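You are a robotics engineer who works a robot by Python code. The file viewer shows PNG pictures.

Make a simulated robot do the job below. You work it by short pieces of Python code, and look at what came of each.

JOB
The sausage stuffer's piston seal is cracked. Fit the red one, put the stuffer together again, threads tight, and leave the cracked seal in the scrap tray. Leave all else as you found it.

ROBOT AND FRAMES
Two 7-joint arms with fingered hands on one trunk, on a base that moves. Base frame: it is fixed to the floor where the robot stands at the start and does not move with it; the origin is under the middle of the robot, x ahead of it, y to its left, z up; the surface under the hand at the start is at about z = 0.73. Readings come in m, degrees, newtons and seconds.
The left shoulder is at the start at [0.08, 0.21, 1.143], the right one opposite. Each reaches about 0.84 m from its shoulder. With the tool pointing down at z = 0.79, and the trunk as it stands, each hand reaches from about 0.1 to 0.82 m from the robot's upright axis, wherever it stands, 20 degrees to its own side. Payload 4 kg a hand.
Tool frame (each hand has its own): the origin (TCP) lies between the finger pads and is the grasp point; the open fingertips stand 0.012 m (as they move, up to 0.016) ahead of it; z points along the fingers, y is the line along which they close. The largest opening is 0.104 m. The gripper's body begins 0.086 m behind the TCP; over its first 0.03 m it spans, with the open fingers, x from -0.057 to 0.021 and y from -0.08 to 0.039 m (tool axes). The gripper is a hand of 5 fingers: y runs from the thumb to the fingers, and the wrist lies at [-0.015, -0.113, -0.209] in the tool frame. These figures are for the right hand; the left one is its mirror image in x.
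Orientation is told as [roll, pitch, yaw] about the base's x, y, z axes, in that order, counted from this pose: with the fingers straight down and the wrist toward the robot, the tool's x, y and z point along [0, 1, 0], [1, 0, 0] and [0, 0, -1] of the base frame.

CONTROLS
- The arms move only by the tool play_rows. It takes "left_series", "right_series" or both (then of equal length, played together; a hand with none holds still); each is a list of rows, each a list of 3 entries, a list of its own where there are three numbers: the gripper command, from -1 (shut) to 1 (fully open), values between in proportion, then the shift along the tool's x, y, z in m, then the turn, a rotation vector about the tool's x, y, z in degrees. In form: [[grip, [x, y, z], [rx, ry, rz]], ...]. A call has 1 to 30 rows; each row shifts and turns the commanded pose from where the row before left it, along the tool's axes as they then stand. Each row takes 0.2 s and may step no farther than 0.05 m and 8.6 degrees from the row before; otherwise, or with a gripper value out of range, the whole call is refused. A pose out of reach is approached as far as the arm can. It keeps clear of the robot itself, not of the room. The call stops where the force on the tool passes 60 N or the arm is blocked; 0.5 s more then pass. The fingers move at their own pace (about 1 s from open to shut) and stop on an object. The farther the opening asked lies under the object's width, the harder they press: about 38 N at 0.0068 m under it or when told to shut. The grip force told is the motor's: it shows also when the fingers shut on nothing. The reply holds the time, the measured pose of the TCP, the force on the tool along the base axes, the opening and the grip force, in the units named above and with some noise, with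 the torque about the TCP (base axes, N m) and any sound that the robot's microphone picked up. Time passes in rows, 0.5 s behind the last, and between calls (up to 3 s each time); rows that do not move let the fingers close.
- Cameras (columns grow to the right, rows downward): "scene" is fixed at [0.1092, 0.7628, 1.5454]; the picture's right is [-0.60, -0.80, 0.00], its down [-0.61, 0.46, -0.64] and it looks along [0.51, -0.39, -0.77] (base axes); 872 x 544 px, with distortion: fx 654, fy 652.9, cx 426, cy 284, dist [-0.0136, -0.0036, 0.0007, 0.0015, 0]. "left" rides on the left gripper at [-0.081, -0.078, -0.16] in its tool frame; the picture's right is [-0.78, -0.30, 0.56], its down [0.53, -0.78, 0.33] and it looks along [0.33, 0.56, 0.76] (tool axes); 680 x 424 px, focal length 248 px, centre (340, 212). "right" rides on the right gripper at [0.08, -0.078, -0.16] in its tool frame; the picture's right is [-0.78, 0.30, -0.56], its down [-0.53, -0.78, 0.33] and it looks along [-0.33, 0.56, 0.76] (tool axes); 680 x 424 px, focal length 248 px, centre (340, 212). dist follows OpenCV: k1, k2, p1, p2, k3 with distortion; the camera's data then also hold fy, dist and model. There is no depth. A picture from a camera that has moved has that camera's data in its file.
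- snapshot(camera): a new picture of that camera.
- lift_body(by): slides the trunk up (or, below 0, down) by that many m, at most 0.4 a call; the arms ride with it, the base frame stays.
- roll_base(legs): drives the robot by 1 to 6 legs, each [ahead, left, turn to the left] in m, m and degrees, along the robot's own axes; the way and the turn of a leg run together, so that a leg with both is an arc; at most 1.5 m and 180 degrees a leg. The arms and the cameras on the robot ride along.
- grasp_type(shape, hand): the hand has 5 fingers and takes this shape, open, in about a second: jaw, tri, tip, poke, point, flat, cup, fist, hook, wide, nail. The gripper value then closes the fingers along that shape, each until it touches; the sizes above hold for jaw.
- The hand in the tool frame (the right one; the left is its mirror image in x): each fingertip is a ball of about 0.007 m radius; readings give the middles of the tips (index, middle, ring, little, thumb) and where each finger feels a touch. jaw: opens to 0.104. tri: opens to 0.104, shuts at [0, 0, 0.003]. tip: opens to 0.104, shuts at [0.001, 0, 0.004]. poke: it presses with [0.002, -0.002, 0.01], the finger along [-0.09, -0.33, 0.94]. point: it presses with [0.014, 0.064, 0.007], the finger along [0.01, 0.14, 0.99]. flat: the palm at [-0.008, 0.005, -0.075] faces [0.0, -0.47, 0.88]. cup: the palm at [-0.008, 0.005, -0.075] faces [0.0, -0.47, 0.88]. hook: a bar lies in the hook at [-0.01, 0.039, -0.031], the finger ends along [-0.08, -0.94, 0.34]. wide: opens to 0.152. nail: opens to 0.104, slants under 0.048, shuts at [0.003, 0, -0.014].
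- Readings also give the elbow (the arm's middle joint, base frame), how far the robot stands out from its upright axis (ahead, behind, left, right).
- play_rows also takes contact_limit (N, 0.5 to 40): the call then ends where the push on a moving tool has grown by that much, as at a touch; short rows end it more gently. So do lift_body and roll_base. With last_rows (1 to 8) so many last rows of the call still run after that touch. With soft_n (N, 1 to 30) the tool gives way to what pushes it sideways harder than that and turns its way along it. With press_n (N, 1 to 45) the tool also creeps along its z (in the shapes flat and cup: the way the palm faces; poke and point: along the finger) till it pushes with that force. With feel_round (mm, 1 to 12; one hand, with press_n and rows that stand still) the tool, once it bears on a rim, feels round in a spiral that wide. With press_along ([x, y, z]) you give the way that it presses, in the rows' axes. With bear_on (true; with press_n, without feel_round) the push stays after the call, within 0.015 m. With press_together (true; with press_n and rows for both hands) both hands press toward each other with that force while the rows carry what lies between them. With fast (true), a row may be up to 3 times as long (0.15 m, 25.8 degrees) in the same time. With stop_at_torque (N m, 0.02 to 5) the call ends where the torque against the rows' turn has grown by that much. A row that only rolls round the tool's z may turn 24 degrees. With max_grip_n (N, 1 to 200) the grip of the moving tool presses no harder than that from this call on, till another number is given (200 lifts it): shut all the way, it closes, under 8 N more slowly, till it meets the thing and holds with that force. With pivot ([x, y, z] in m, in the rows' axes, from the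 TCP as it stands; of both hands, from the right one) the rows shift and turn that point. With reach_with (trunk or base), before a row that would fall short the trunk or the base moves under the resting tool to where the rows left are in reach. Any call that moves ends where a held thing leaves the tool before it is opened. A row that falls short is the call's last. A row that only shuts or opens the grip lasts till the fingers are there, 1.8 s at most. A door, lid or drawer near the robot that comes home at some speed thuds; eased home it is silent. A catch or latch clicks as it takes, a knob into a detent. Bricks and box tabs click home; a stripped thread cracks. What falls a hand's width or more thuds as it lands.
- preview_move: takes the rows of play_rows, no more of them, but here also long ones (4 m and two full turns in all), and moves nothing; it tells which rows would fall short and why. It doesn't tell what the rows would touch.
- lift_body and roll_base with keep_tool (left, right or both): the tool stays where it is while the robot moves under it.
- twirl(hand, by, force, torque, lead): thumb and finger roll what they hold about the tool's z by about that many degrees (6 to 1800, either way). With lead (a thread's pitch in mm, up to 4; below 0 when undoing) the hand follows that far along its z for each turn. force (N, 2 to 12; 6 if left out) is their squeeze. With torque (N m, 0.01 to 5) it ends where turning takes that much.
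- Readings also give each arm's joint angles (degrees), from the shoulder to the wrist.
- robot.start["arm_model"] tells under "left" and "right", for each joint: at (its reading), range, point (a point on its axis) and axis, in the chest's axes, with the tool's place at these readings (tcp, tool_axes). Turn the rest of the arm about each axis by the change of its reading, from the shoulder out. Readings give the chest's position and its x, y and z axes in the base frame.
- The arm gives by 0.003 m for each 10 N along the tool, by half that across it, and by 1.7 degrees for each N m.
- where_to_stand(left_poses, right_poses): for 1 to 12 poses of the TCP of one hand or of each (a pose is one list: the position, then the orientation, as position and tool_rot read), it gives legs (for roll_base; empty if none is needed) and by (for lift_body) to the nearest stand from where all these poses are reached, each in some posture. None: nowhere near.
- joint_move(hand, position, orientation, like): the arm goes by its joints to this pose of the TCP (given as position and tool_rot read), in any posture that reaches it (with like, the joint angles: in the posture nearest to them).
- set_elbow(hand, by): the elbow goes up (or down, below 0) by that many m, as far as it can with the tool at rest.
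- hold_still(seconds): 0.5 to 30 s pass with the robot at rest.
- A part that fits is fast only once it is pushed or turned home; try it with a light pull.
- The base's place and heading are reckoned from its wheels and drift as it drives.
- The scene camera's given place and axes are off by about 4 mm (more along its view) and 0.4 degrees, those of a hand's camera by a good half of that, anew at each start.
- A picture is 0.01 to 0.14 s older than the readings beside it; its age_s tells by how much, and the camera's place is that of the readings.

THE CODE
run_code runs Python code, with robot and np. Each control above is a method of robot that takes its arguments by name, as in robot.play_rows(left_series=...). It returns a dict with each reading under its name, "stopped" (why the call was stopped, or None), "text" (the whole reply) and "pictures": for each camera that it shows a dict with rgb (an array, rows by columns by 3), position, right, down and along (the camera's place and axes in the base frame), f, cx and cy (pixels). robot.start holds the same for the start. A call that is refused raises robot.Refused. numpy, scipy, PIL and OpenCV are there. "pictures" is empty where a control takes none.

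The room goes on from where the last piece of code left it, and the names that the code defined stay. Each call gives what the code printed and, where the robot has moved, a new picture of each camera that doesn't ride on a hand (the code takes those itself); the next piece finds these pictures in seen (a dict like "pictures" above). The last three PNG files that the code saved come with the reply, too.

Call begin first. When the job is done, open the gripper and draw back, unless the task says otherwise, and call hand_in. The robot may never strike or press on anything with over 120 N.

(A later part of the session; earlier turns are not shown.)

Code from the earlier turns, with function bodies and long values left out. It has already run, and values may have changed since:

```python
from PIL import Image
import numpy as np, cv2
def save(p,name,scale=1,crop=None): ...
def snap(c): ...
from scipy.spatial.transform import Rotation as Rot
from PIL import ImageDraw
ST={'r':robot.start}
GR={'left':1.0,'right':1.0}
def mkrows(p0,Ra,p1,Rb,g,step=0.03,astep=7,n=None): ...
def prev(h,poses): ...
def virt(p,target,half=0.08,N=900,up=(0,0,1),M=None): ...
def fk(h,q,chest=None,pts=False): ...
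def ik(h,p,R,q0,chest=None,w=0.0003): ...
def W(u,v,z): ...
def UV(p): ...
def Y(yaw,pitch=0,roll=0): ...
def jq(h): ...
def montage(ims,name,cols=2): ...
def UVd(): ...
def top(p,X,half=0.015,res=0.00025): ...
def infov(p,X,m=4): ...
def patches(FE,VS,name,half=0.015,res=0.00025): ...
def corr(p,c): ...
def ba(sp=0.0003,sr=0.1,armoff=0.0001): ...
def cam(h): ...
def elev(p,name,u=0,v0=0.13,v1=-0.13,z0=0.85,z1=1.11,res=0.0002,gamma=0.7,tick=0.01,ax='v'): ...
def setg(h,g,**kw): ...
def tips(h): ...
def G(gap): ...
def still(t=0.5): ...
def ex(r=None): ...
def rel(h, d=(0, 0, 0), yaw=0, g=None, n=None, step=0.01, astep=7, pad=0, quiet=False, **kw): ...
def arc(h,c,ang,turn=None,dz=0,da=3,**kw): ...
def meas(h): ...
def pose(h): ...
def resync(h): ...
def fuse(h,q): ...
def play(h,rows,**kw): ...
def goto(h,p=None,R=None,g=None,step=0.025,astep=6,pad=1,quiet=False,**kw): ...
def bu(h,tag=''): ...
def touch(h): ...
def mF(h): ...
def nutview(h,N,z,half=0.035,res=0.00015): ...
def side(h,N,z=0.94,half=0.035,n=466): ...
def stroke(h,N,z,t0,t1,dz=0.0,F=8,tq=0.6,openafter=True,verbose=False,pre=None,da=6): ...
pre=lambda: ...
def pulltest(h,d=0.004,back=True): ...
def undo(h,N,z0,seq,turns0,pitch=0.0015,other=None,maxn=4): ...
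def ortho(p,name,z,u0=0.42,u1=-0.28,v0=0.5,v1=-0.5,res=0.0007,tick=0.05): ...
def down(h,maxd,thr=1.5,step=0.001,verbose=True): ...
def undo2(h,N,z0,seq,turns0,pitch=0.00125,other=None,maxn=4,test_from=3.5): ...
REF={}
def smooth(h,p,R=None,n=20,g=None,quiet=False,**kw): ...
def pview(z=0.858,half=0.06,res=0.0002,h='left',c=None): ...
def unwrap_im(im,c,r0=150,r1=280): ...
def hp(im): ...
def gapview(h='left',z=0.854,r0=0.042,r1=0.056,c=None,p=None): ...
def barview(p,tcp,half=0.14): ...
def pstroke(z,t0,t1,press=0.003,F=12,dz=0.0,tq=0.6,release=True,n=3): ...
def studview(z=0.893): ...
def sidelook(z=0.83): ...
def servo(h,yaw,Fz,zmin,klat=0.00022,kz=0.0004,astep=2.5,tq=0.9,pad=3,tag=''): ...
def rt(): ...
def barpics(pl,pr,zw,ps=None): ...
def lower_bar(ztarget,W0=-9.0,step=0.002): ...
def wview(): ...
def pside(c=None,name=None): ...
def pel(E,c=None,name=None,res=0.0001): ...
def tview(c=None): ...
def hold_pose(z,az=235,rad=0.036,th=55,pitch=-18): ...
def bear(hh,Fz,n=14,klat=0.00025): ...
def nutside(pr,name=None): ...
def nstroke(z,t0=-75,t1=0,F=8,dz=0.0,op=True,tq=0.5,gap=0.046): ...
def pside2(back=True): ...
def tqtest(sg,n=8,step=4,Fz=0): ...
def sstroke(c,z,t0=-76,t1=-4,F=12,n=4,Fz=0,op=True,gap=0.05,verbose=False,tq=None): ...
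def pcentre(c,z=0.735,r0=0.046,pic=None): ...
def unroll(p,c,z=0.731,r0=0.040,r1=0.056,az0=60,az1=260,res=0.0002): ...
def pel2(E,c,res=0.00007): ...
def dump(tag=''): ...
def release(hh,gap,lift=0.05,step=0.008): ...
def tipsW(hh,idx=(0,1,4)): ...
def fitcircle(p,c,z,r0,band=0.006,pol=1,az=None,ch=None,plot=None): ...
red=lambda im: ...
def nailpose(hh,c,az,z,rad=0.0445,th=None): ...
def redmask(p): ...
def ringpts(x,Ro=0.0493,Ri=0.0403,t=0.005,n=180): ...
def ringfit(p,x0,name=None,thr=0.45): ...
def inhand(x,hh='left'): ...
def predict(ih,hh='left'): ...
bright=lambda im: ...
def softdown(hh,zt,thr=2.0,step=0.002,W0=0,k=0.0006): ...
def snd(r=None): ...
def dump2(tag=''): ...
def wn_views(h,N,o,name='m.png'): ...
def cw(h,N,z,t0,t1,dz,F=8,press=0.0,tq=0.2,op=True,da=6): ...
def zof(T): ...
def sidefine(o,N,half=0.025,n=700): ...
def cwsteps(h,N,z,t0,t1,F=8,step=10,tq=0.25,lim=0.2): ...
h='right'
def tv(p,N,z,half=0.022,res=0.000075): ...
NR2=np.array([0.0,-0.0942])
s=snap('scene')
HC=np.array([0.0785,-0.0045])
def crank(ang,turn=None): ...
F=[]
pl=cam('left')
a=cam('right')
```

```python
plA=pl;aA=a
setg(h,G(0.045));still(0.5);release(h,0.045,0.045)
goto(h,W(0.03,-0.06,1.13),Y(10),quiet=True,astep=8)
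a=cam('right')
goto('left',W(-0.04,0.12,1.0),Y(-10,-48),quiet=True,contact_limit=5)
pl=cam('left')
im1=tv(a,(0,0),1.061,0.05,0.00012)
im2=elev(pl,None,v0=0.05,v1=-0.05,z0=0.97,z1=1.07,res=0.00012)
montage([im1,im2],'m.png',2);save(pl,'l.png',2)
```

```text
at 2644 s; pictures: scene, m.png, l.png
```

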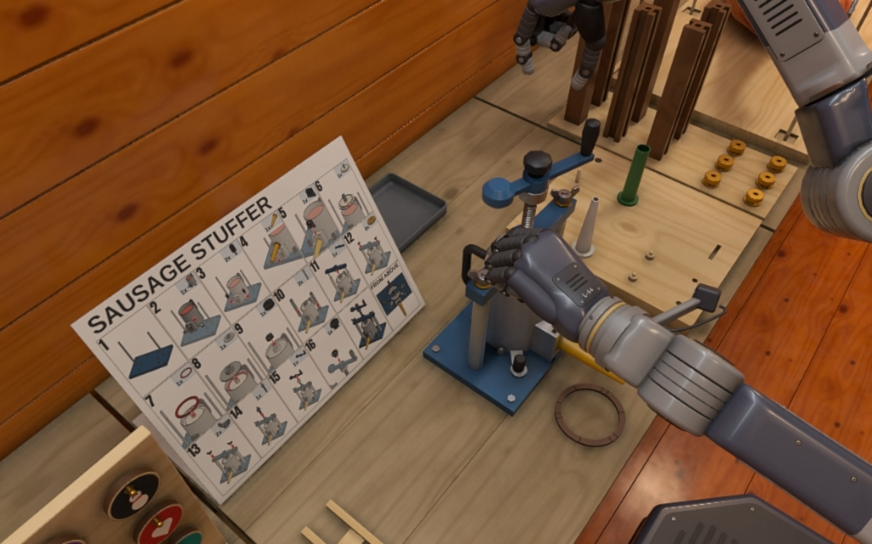

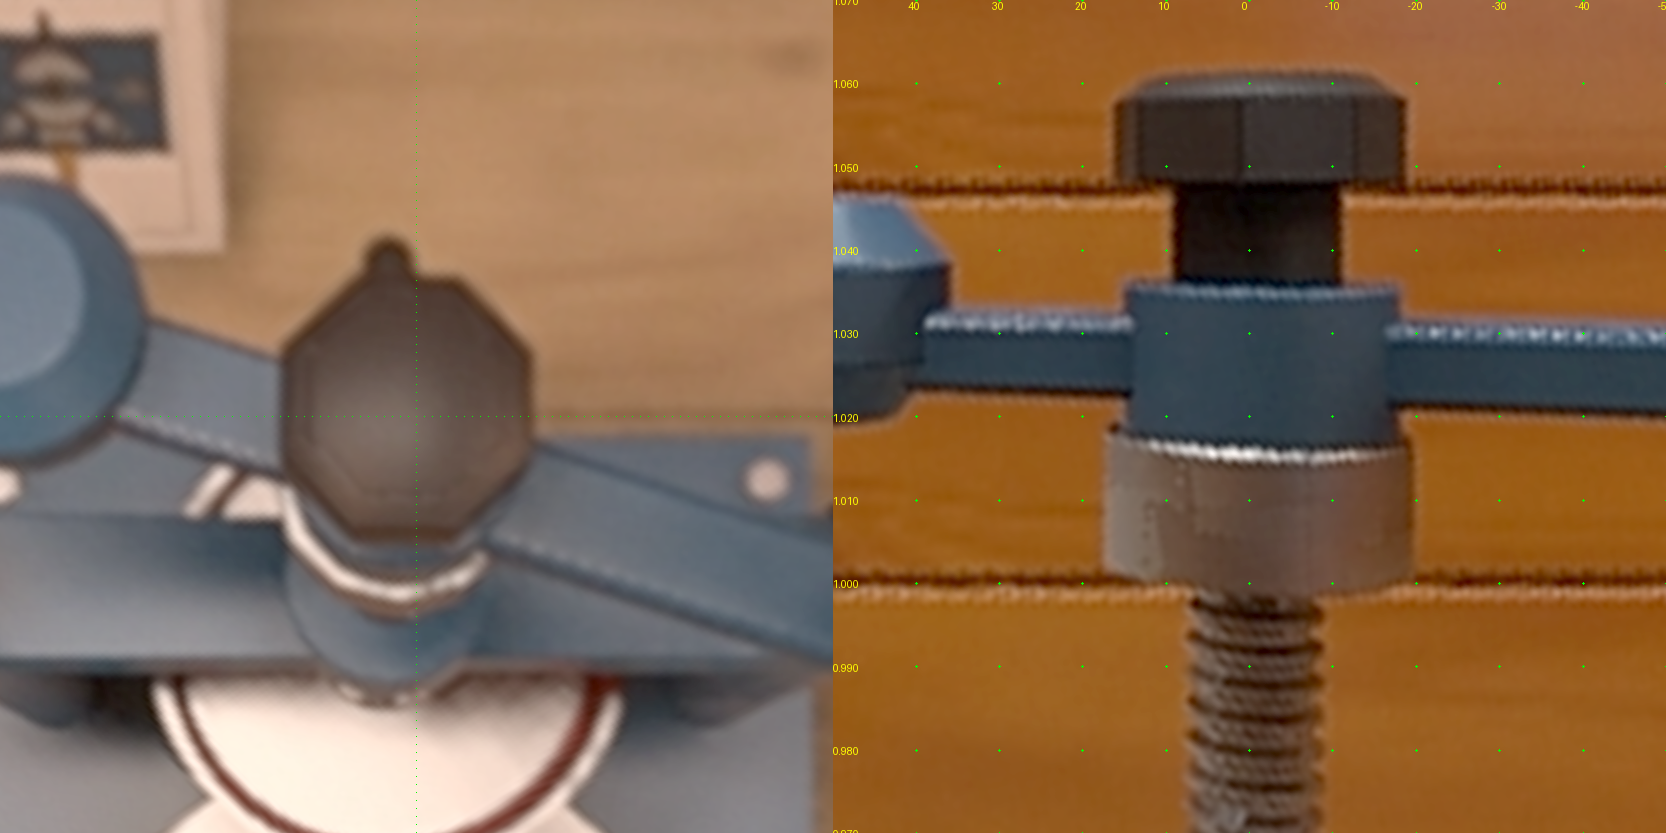

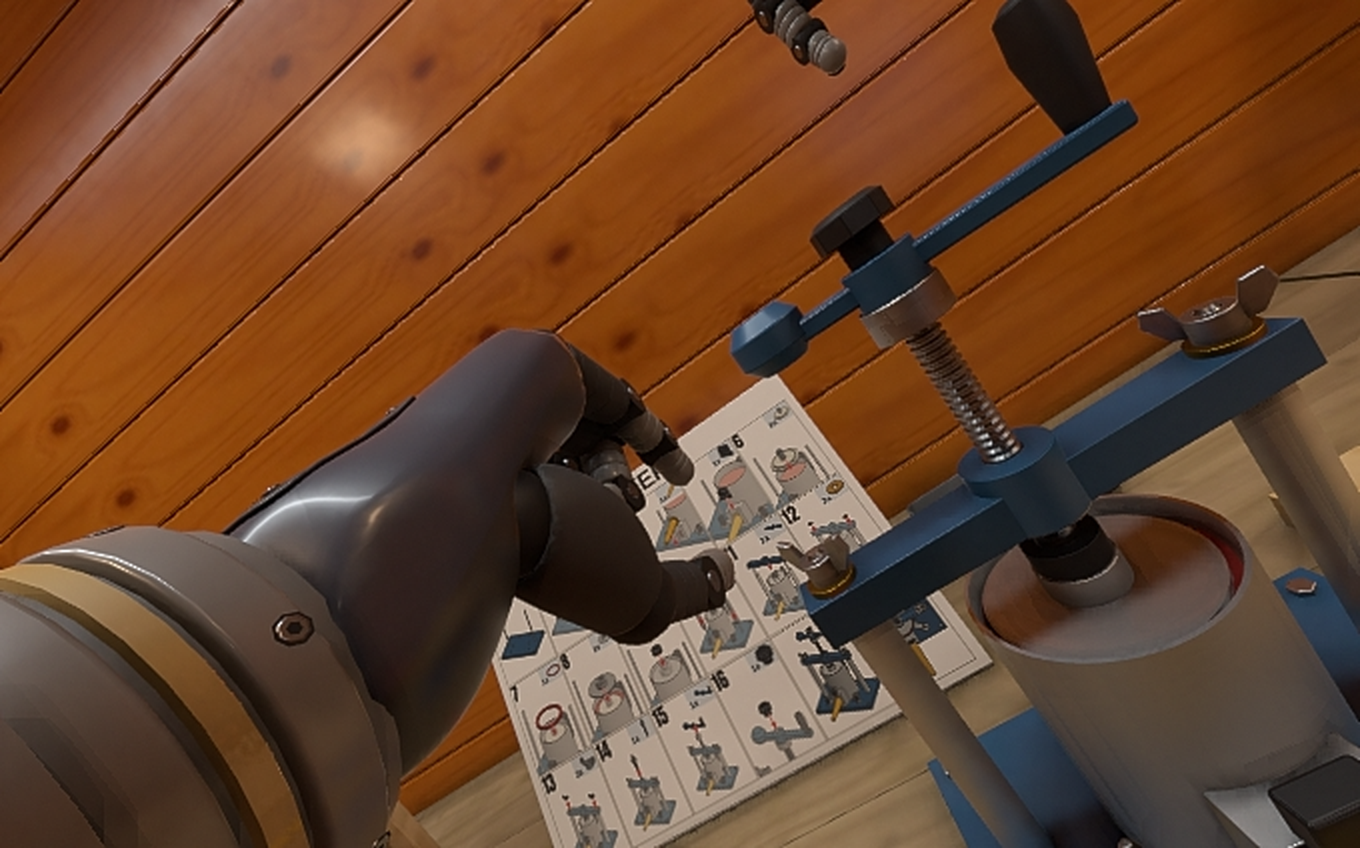

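```python
ps=snap('scene');pl=cam('left');pr=cam('right')
p0=robot.start['pictures']['scene']
im=np.vstack([p0['rgb'],ps['rgb']]);Image.fromarray(im).save('/tmp/a.png')
save(pl,'/tmp/b.png',1.5);save(pr,'/tmp/c.png',1.5)
print(list(REF.keys()))
```

```text
['in', 'out', 'aside']
at 2644 s; pictures: a.png, b.png, c.png
```

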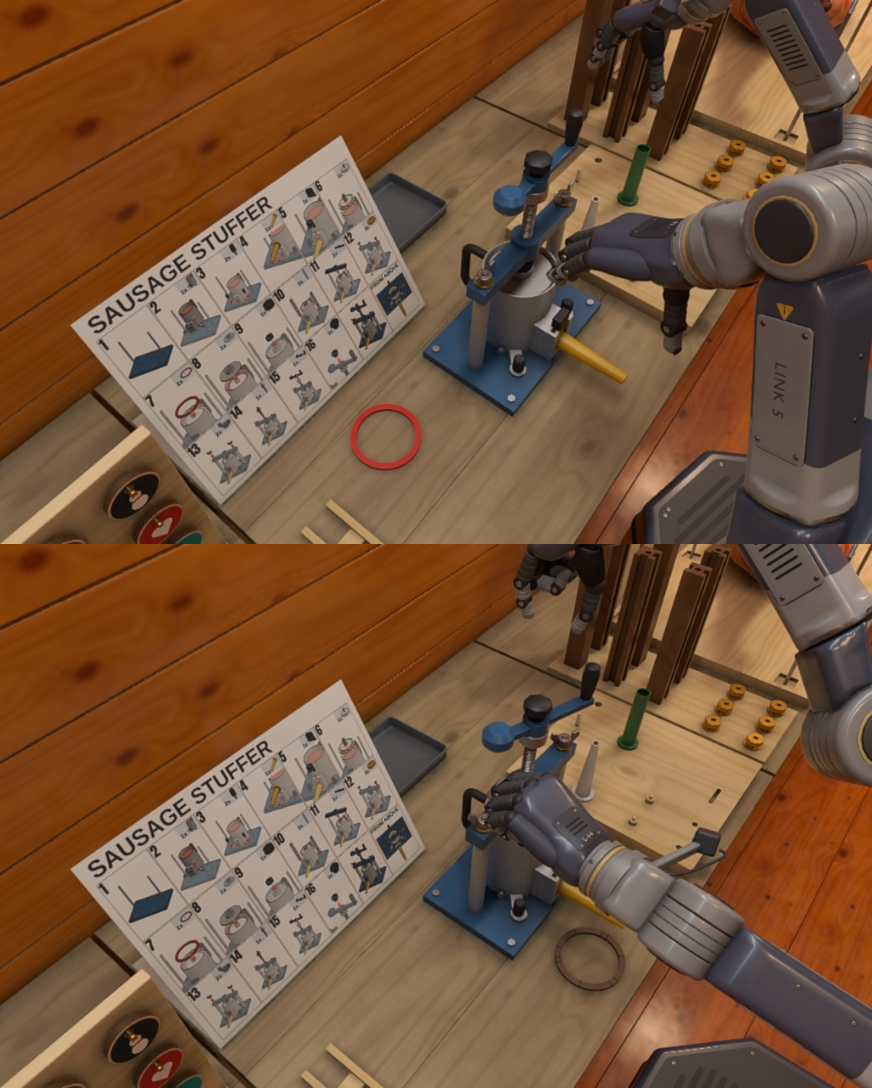

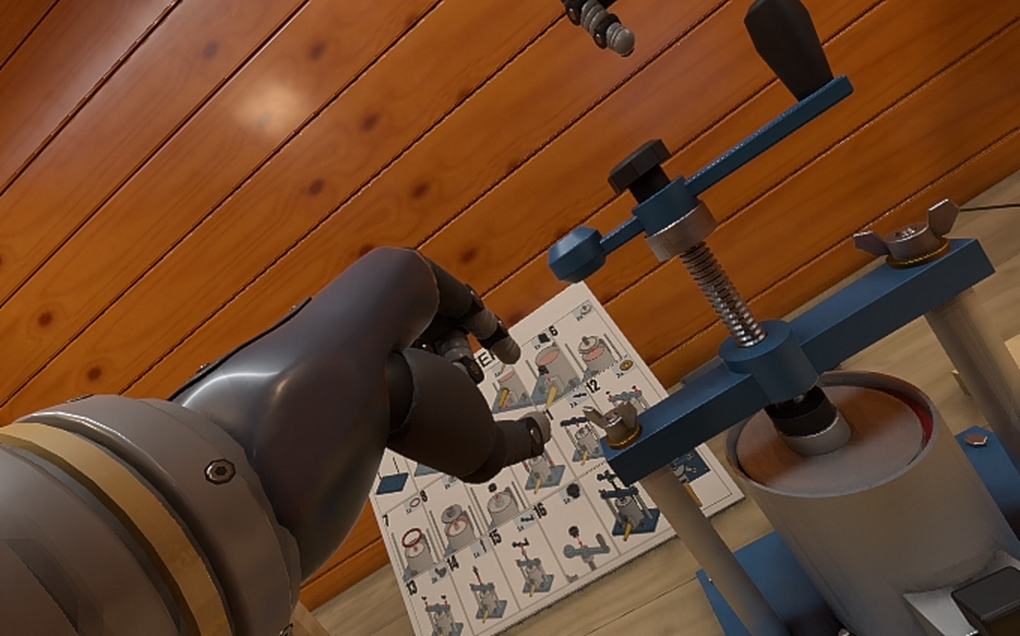

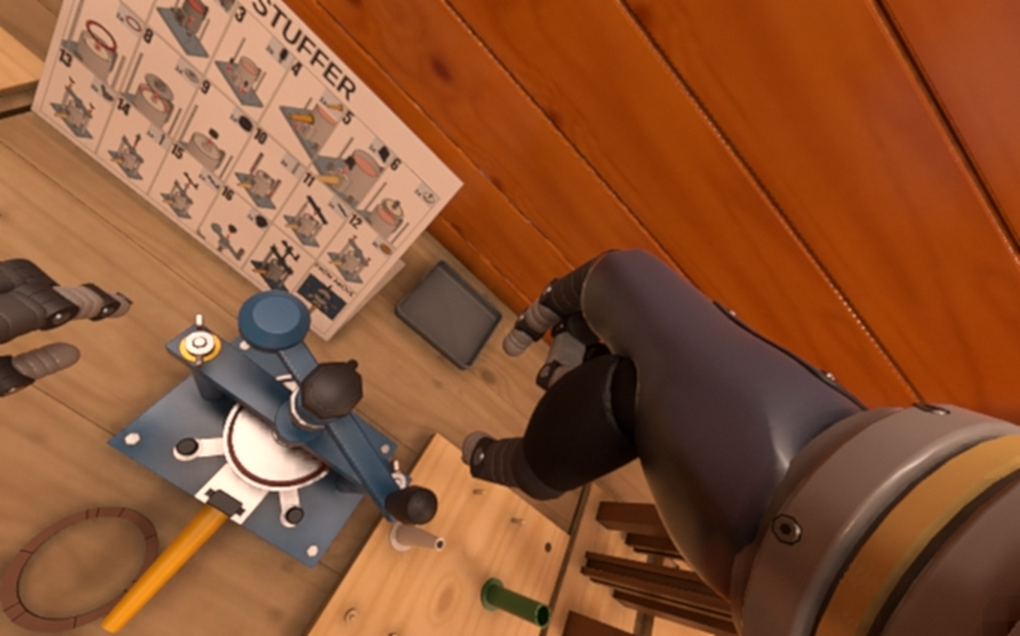

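```python
def crop(p,c,s): 
    im=Image.fromarray(p['rgb']).crop(c);return np.array(im.resize((im.width*s,im.height*s),Image.BICUBIC))
c=(470,100,610,280)
a=crop(p0,c,5);b=crop(ps,c,5)
g=lambda im:(255*(im/255.)**0.7).astype(np.uint8)
Image.fromarray(np.hstack([g(a),g(b)])).save('/tmp/a.png')
print({k:(type(v), (list(v.keys()) if isinstance(v,dict) else None)) for k,v in REF.items()})
print(robot.start['pictures'].keys())
```

```text
{'in': (<class 'tuple'>, None), 'out': (<class 'tuple'>, None), 'aside': (<class 'tuple'>, None)}
dict_keys(['scene', 'right', 'left'])
at 2644 s; pictures: a.png
```

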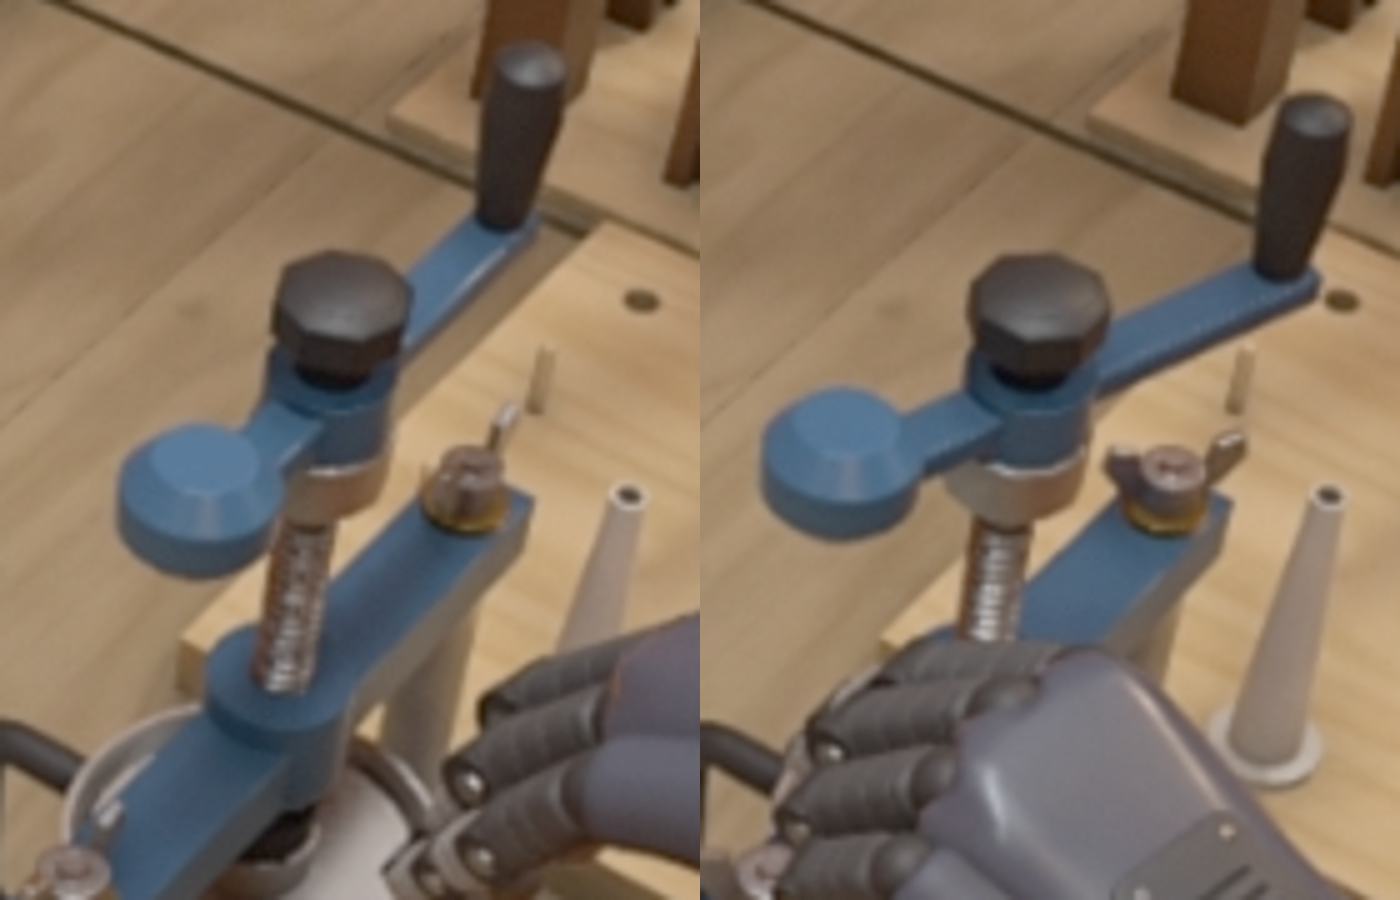

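```python
N=(-0.027,-0.074)
ims=[tv(p,N,1.082,half=0.03,res=0.00015) for p in (ps,pr)]+[tv(p,(0,0),1.061,half=0.03,res=0.00015) for p in (ps,pr)]
ims2=[tv(p0,(0.001,-0.078),1.082,half=0.03,res=0.00015),tv(p0,(0,0),1.061,half=0.03,res=0.00015)]
Image.fromarray(np.vstack([np.hstack([ims[0],ims[1],ims2[0]]),np.hstack([ims[2],ims[3],ims2[1]])])).save('/tmp/a.png')
```

```text
at 2644 s; pictures: a.png
```

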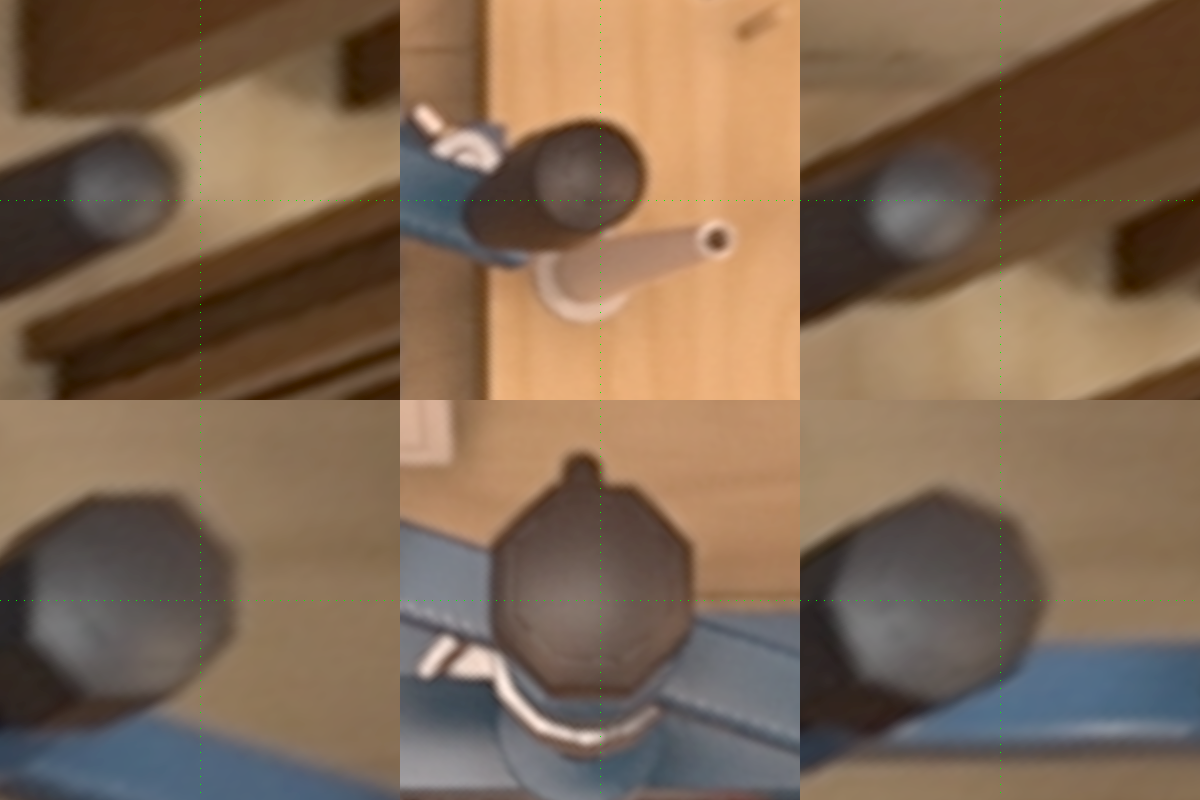

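```python
h='right'
prev(h,[(W(0.001,0.0005,1.13),Y(10)),(W(0.001,0.0005,1.056),Y(10)),(W(0.001,0.0005,1.056),Y(-10))])
print(ST['r']['right_fingertips'])
print([ (j['range']) for j in robot.start['arm_model']['right']['joints']] if 'joints' in robot.start['arm_model']['right'] else robot.start['arm_model']['right'])
```

```text
every row is in reach
right fingertips at the last pose, as now bent (base frame): [[0.54, 0.296, 1.052], [0.508, 0.285, 1.103], [0.505, 0.269, 1.112], [0.504, 0.257, 1.118], [0.481, 0.292, 1.053]]
[[-0.0003, 0.0295, 0.0039], [-0.0092, -0.0024, -0.0466], [-0.0247, -0.0064, -0.0551], [-0.0356, -0.0089, -0.0623], [0.0003, -0.0306, 0.0031]]
{'at': [-29.8, 65.73, 0.36, 69.75, -17.99, -101.57, 20.53], 'range': [[-107.0, 107.0], [-66.0, 124.0], [-147.0, 147.0], [2.0, 147.0], [-164.0, 164.0], [-115.0, 115.0], [-172.0, 172.0]], 'point': [[0.0774, -0.212, 0.0699], [0.0776, -0.2119, -0.0001], [0.1488, -0.171, -0.0369], [0.308, -0.0797, -0.1409], [0.3542, -0.054, -0.0583], [0.4785, 0.0158, 0.0875], [0.5208, 0.0159, 0.0318]], 'axis': [[0.0021, 0.0016, -1.0], [0.497, -0.8678, -0.0004], [0.7919, 0.4538, -0.4086], [0.4948, -0.869, -0.006], [0.6098, 0.3422, 0.7149], [0.2794, -0.9369, 0.2102], [0.6043, 0.0015, -0.7967]], 'slides': [False, False, False, False, False, False, False], 'tcp': [0.5927, 0.0312, -0.1213], 'tool_axes': [[0.0, 1.0, 0.0018], [1.0, 0.0, 0.0031], [0.0031, 0.0018, -1.0]]}
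at 2644 s; pictures: scene
```

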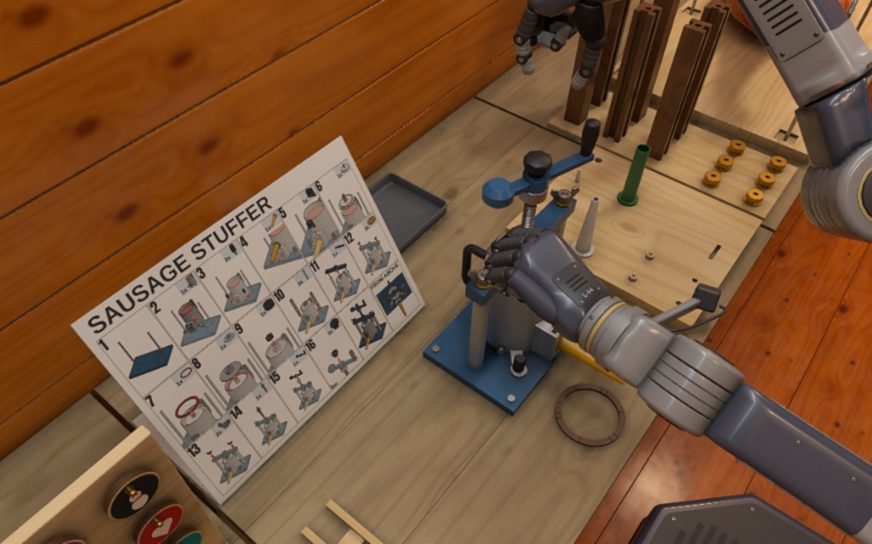

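```python
goto(h,W(0.001,0.0005,1.13),Y(0),g=G(0.054),step=0.012,quiet=True)
goto(h,W(0.001,0.0005,1.058),Y(0),step=0.006,contact_limit=5,pad=3)
pl=cam('left');pr=cam('right');ps=snap('scene')
save(pl,'/tmp/a.png',3,(340,30,600,230));save(ps,'/tmp/b.png',4,(460,80,640,240))
```

```text
r uvz [0.0009 0.0005 1.0582] d [-0.3 -0.   0.6] rp [ 0.  -0.3] th 0.2 F [-0.3  0.2 -0.4] M [-0.01  0.02  0.01] gap 0.0539 gf 0.0 
  > left_mean force: [-0.21, 0.18, 0.13]
  > right_mean force: [0.25, 0.15, -0.12]
at 2649 s; pictures: scene, a.png, b.png
```

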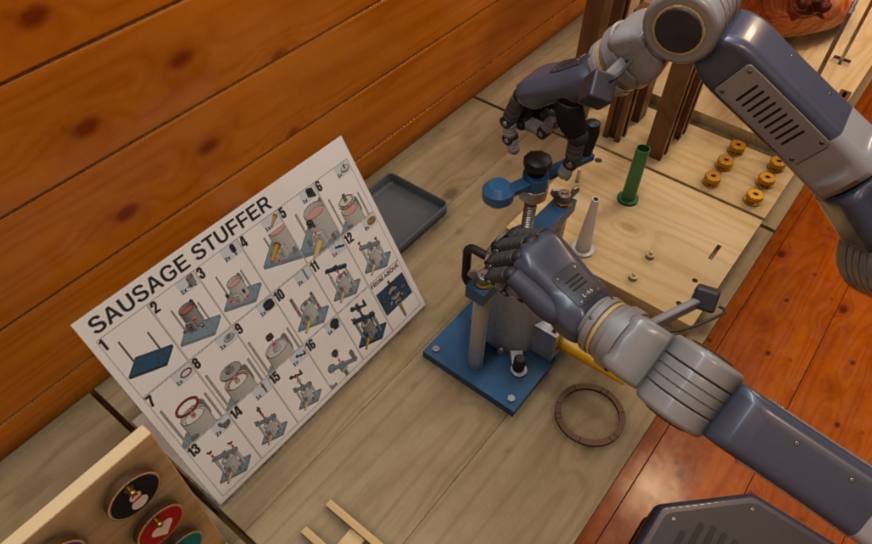

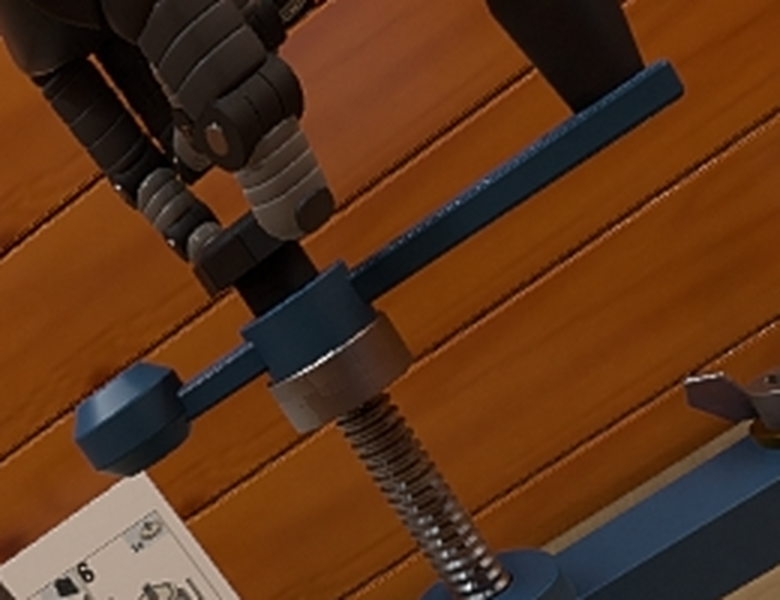

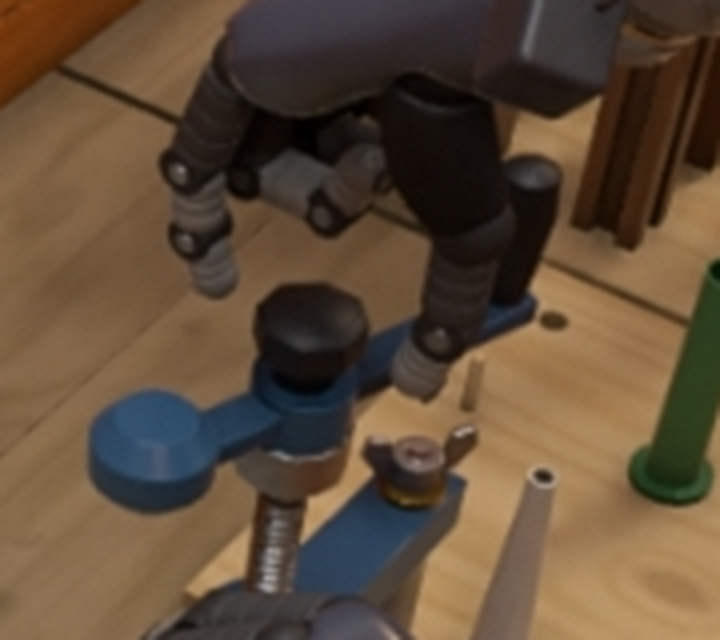

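```python
setg(h,G(0.036));setg(h,-1,max_grip_n=10);rel(h,n=1,pad=3,quiet=True);dump2('grip')
for i in range(5):
    r=rel(h,yaw=-3,n=1,pad=3,stop_at_torque=0.22,quiet=True);dump2()
    if r['stopped'] or r[h+'_moment'][2]>0.16: break
ps2=snap('scene')
Image.fromarray(np.hstack([g(crop(ps,(470,100,610,230),5)),g(crop(ps2,(470,100,610,230),5))])).save('/tmp/a.png')
```

```text
grip th 0.2 [0.0009 0.0001 1.0583] F [-0.07 -0.71  0.85] M [-0.01, 0.04, -0.03] gap 0.0309 gf 10.2 tips [[1, 22, 4], [0, -22, 3]] touch [[2, 17, 3], [1, -17, 2]]  
 th -2.8 [0.0011 0.0004 1.0583] F [-0.68 -1.02  0.94] M [0.0, 0.01, 0.02] gap 0.0309 gf 9.4 tips [[1, 22, 4], [-2, -24, 4]] touch [[1, 16, 3], [0, -17, 3]]  
 th -5.5 [0.001  0.0001 1.0583] F [ 0.02 -0.52  0.95] M [-0.03, 0.02, -0.02] gap 0.0309 gf 9.9 tips [[1, 22, 4], [0, -23, 3]] touch [[1, 18, 5], [1, -17, 3]]  
 th -8.6 [ 0.0007 -0.0001  1.058 ] F [-0.87 -1.03  0.17] M [0.01, 0.01, 0.03] gap 0.0299 gf 9.6 tips [[0, 20, 4], [2, -22, 3]] touch [[1, 16, 4], [3, -18, 2]]  
 th -11.4 [ 0.0003 -0.0003  1.0578] F [-0.25 -0.62  1.48] M [0.01, 0.02, 0.04] gap 0.0298 gf 10.4 tips [[0, 20, 4], [1, -22, 3]] touch [[0, 17, 4], [2, -17, 3]]  
 th -14.8 [0.0005 0.0001 1.058 ] F [-0.93 -0.72  0.1 ] M [0.02, 0.02, 0.04] gap 0.0297 gf 10.2 tips [[0, 20, 4], [0, -23, 3]] touch [[1, 17, 4], [2, -17, 4]]
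at 2657 s; pictures: scene, a.png
```

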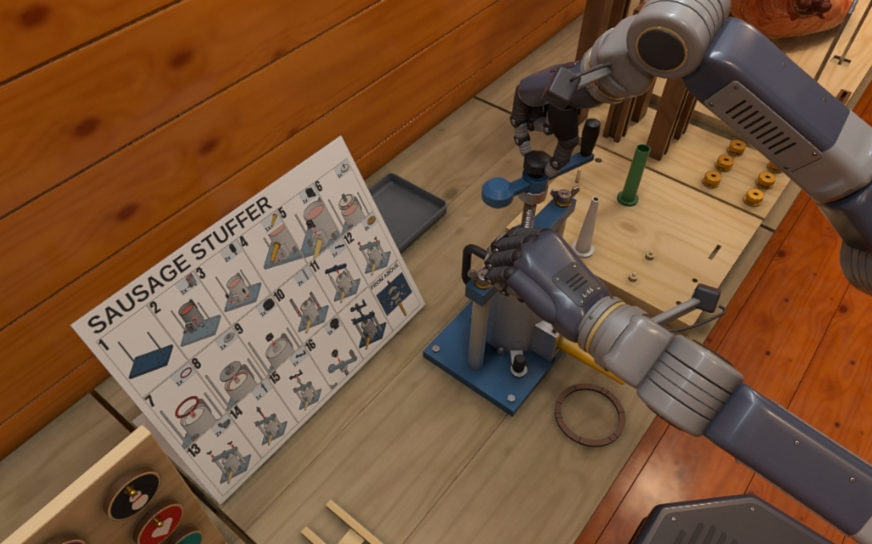

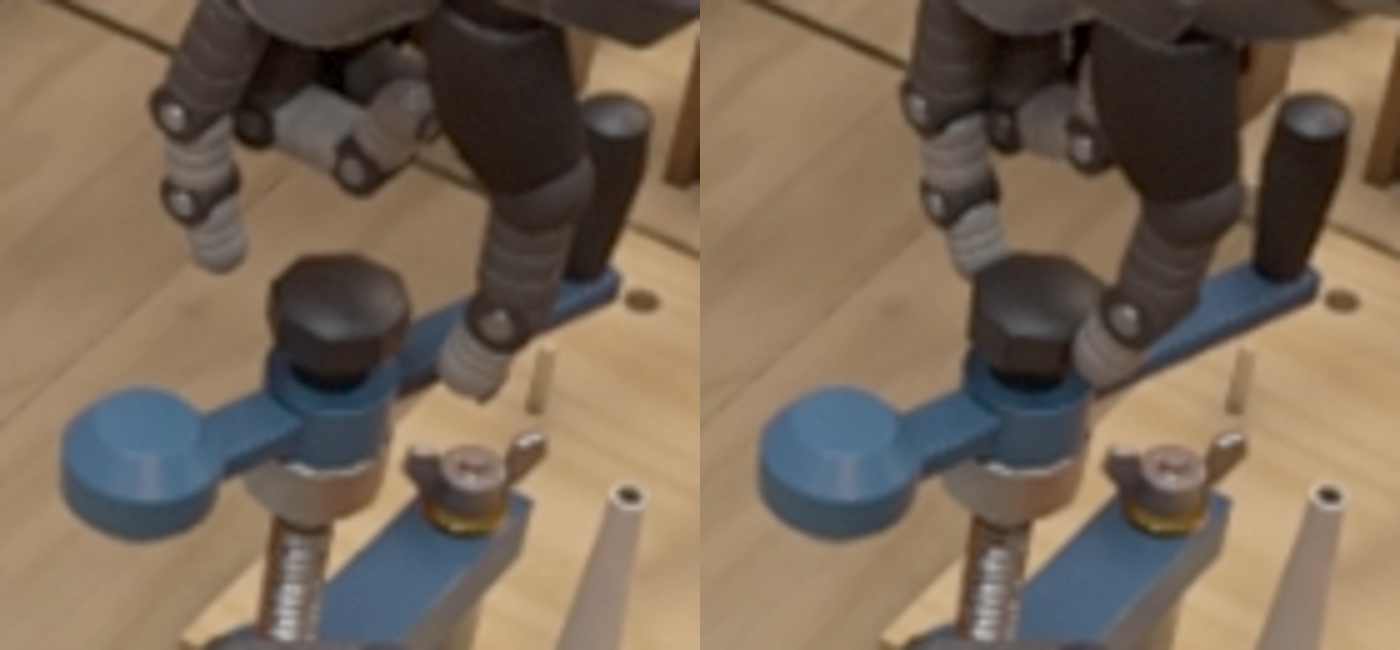

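```python
prev(h,[(W(0.0007,0.0002,1.058),Y(-30)),(W(0.0007,0.0002,1.058),Y(-45))])
for i in range(5):
    r=rel(h,yaw=-4,n=1,pad=3,stop_at_torque=0.22,quiet=True);dump2()
    if r['stopped'] or r[h+'_moment'][2]>0.16: break
ps3=snap('scene')
Image.fromarray(np.hstack([g(crop(ps2,(470,100,610,230),5)),g(crop(ps3,(470,100,610,230),5))])).save('/tmp/a.png')
print(ST['r']['right_joint angles'],ST['r']['right_elbow'])
```

```text
every row is in reach
right fingertips at the last pose, as now bent (base frame): [[0.528, 0.283, 1.054], [0.505, 0.288, 1.117], [0.494, 0.275, 1.123], [0.486, 0.266, 1.128], [0.491, 0.306, 1.055]]
 th -18.6 [0.0006 0.0001 1.0581] F [-1.04 -1.3   0.13] M [0.05, 0.04, 0.07] gap 0.0292 gf 10.3 tips [[0, 20, 4], [0, -23, 3]] touch [[2, 16, 4], [2, -17, 3]]  
 th -22.9 [0.0005 0.0002 1.0578] F [-0.74 -0.59  1.49] M [-0.01, 0.03, 0.02] gap 0.0292 gf 10.2 tips [[0, 20, 4], [0, -23, 3]] touch [[1, 16, 4], [1, -17, 3]]  
 th -26.6 [0.0003 0.0002 1.0579] F [-0.81 -0.48  1.07] M [0.01, 0.03, 0.08] gap 0.0294 gf 9.6 tips [[0, 20, 4], [0, -22, 4]] touch [[1, 17, 4], [0, -18, 3]]  
 th -30.5 [0.0004 0.0004 1.0581] F [-0.85 -0.72  0.08] M [-0.01, 0.01, 0.1] gap 0.0293 gf 9.8 tips [[0, 20, 4], [-1, -24, 3]] touch [[1, 17, 4], [0, -18, 4]]  
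 th -34.8 [0.0004 0.0005 1.0581] F [-0.94 -1.05  0.06] M [0.04, 0.06, 0.09] gap 0.0293 gf 10.3 tips [[0, 20, 4], [-1, -24, 3]] touch [[0, 17, 5], [0, -18, 3]]  
[-58.5, 62.5, 40.9, 64.7, -68.1, -89.6, 47.1] [0.1634, 0.1841, 1.1333]
at 2662 s; pictures: scene, a.png
```

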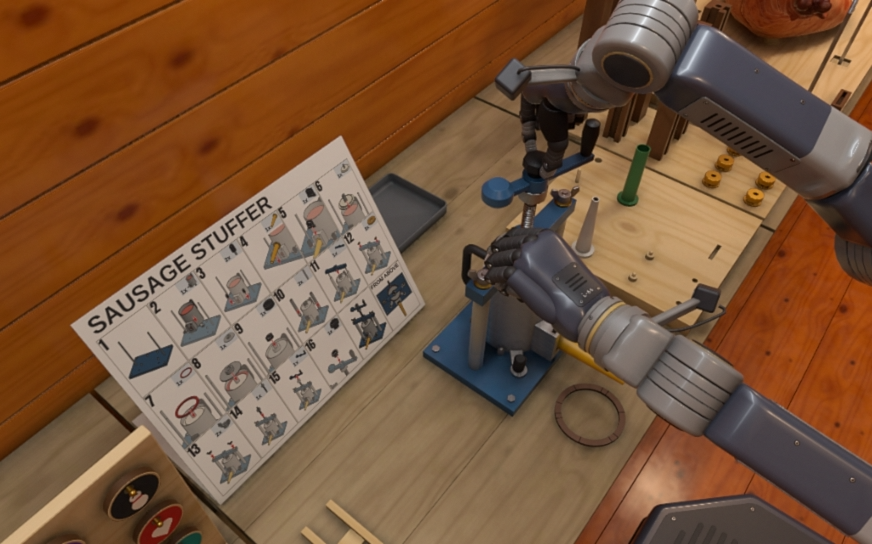

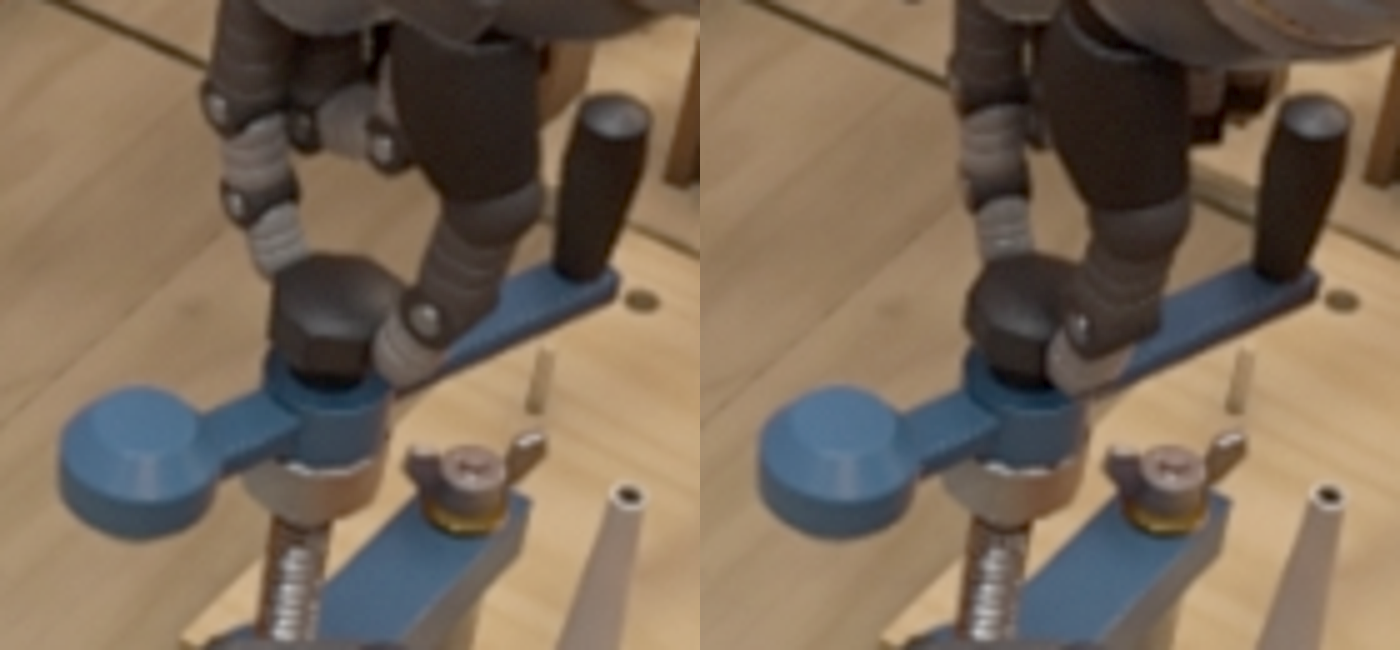

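```python
pics={}
for k,v in list(globals().items()):
    if isinstance(v,dict) and 'rgb' in v: pics[k]=v
    elif isinstance(v,(tuple,list)) and len(v) and len(v)<12 and all(isinstance(x,dict) and 'rgb' in x for x in v):
        for i,x in enumerate(v): pics['%s%d'%(k,i)]=x
    elif isinstance(v,dict) and k not in('pics','seen'):
        for kk,x in v.items():
            if isinstance(x,dict) and 'rgb' in x: pics['%s.%s'%(k,kk)]=x
            elif isinstance(x,(tuple,list)):
                for i,y in enumerate(x):
                    if isinstance(y,dict) and 'rgb' in y: pics['%s.%s%d'%(k,kk,i)]=y
for k,p in pics.items(): print(k,p['rgb'].shape,UV(p['position']).round(3))
```

```text
S (544, 872, 3) [-0.276  0.552  1.545]
L (424, 680, 3) [-0.273  0.067  1.208]
S0 (544, 872, 3) [-0.276  0.552  1.545]
L0 (424, 680, 3) [-0.273  0.067  1.208]
R0p (424, 680, 3) [-0.034 -0.176  1.179]
v (700, 700, 3) [-0.271 -0.073  0.892]
L1 (424, 680, 3) [-0.218  0.234  1.137]
L2 (424, 680, 3) [-0.17  0.23  0.94]
V2 (1000, 1300, 3) [-0.17  0.23  0.94]
V1 (1200, 1300, 3) [-0.218  0.234  1.137]
VIEWS0 (424, 680, 3) [-0.136  0.119  1.162]
VIEWS1 (424, 680, 3) [-0.138  0.197  1.16 ]
VIEWS2 (424, 680, 3) [-0.04   0.264  1.181]
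VIEWS3 (424, 680, 3) [-0.178  0.368  1.139]
VIEWS4 (424, 680, 3) [-0.161  0.044  1.16 ]
VIEWS5 (424, 680, 3) [-0.122 -0.091  1.179]
VIEWS6 (424, 680, 3) [-0.133 -0.117  1.181]
VIEWS7 (424, 680, 3) [-0.133 -0.198  1.179]
VIEWS8 (424, 680, 3) [-0.059 -0.258  1.179]
VIEWS9 (424, 680, 3) [-0.172 -0.05   1.18 ]
VIEWS10 (424, 680, 3) [-0.152  0.073  1.18 ]
A (424, 680, 3) [-0.133  0.161  1.139]
B (424, 680, 3) [-0.091  0.263  1.14 ]
Rr (424, 680, 3) [-0.032 -0.174  1.329]
q (424, 680, 3) [-0.103 -0.211  1.271]
VC0 (424, 680, 3) [-0.138  0.119  1.163]
VC1 (424, 680, 3) [-0.139  0.198  1.161]
VC2 (424, 680, 3) [-0.04   0.265  1.182]
VC3 (424, 680, 3) [-0.18   0.368  1.14 ]
VC4 (424, 680, 3) [-0.163  0.043  1.161]
VC5 (424, 680, 3) [-0.123 -0.092  1.18 ]
VC6 (424, 680, 3) [-0.129 -0.118  1.18 ]
VC7 (424, 680, 3) [-0.13  -0.196  1.178]
VC8 (424, 680, 3) [-0.057 -0.254  1.178]
VC9 (424, 680, 3) [-0.169 -0.052  1.179]
VC10 (424, 680, 3) [-0.15   0.07   1.179]
E1 (424, 680, 3) [-0.308  0.218  0.805]
E (424, 680, 3) [-0.257  0.044  0.926]
REF.in1 (424, 680, 3) [-0.272  0.093  1.062]
REF.in2 (424, 680, 3) [-0.072  0.082  1.242]
REF.in3 (544, 872, 3) [-0.276  0.552  1.545]
REF.out1 (424, 680, 3) [-0.272  0.093  1.062]
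REF.out2 (424, 680, 3) [-0.073  0.079  1.257]
REF.out3 (544, 872, 3) [-0.276  0.552  1.545]
REF.aside1 (424, 680, 3) [-0.104 -0.211  1.272]
T1 (424, 680, 3) [-0.092 -0.038  1.135]
s (544, 872, 3) [-0.276  0.552  1.545]
E2 (424, 680, 3) [-0.314  0.202  0.805]
b1 (424, 680, 3) [-0.104 -0.211  1.273]
b2 (424, 680, 3) [-0.104 -0.211  1.273]
E3 (424, 680, 3) [-0.32   0.183  0.818]
b3 (424, 680, 3) [-0.103 -0.211  1.274]
pl (424, 680, 3) [-0.225  0.071  1.048]
pr (424, 680, 3) [-0.074  0.079  1.218]
ps (544, 872, 3) [-0.276  0.552  1.545]
Ta (424, 680, 3) [-0.238  0.106  1.012]
P1 (424, 680, 3) [-0.302  0.149  0.805]
P2 (424, 680, 3) [-0.303  0.15   0.805]
p0 (544, 872, 3) [-0.276  0.552  1.545]
q0 (424, 680, 3) [-0.353  0.061  0.841]
p1 (424, 680, 3) [-0.266  0.142  0.922]
q1 (424, 680, 3) [-0.353  0.061  0.841]
q2 (424, 680, 3) [-0.353  0.061  0.841]
q3 (424, 680, 3) [-0.352  0.059  0.839]
p3 (424, 680, 3) [-0.272  0.191  0.921]
qa (424, 680, 3) [-0.357  0.052  0.821]
qb (424, 680, 3) [-0.356  0.051  0.821]
pb (424, 680, 3) [-0.271  0.19   0.922]
a1 (424, 680, 3) [-0.251  0.077  0.952]
a0 (424, 680, 3) [-0.093 -0.067  1.097]
E4 (424, 680, 3) [-0.319  0.186  0.815]
E5 (424, 680, 3) [-0.319  0.198  0.805]
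plA (424, 680, 3) [-0.294  0.104  1.062]
aA (424, 680, 3) [-0.05   0.034  1.228]
ps2 (544, 872, 3) [-0.276  0.552  1.545]
ps3 (544, 872, 3) [-0.276  0.552  1.545]
at 2662 s; pictures: none, as the robot has not moved
```

```python
names=['S0','VC0','VC4','REF.in3','REF.in2','REF.out3','REF.out2','plA','aA','ps','ps2','ps3']
ims=[]
for k in names:
    p=pics[k];N=(0,0.010) if p['rgb'].shape[0]==544 else (0,0)
    try: im=tv(p,N,1.061,half=0.035,res=0.0002)
    except Exception as e: im=np.zeros((350,350,3),np.uint8)
    im=Image.fromarray(im);ImageDraw.Draw(im).text((3,3),k,fill=(255,255,0));ims.append(np.array(im)[:350,:350])
Image.fromarray(np.vstack([np.hstack(ims[i:i+4]) for i in (0,4,8)])).save('/tmp/a.png')
```

```text
at 2662 s; pictures: a.png
```

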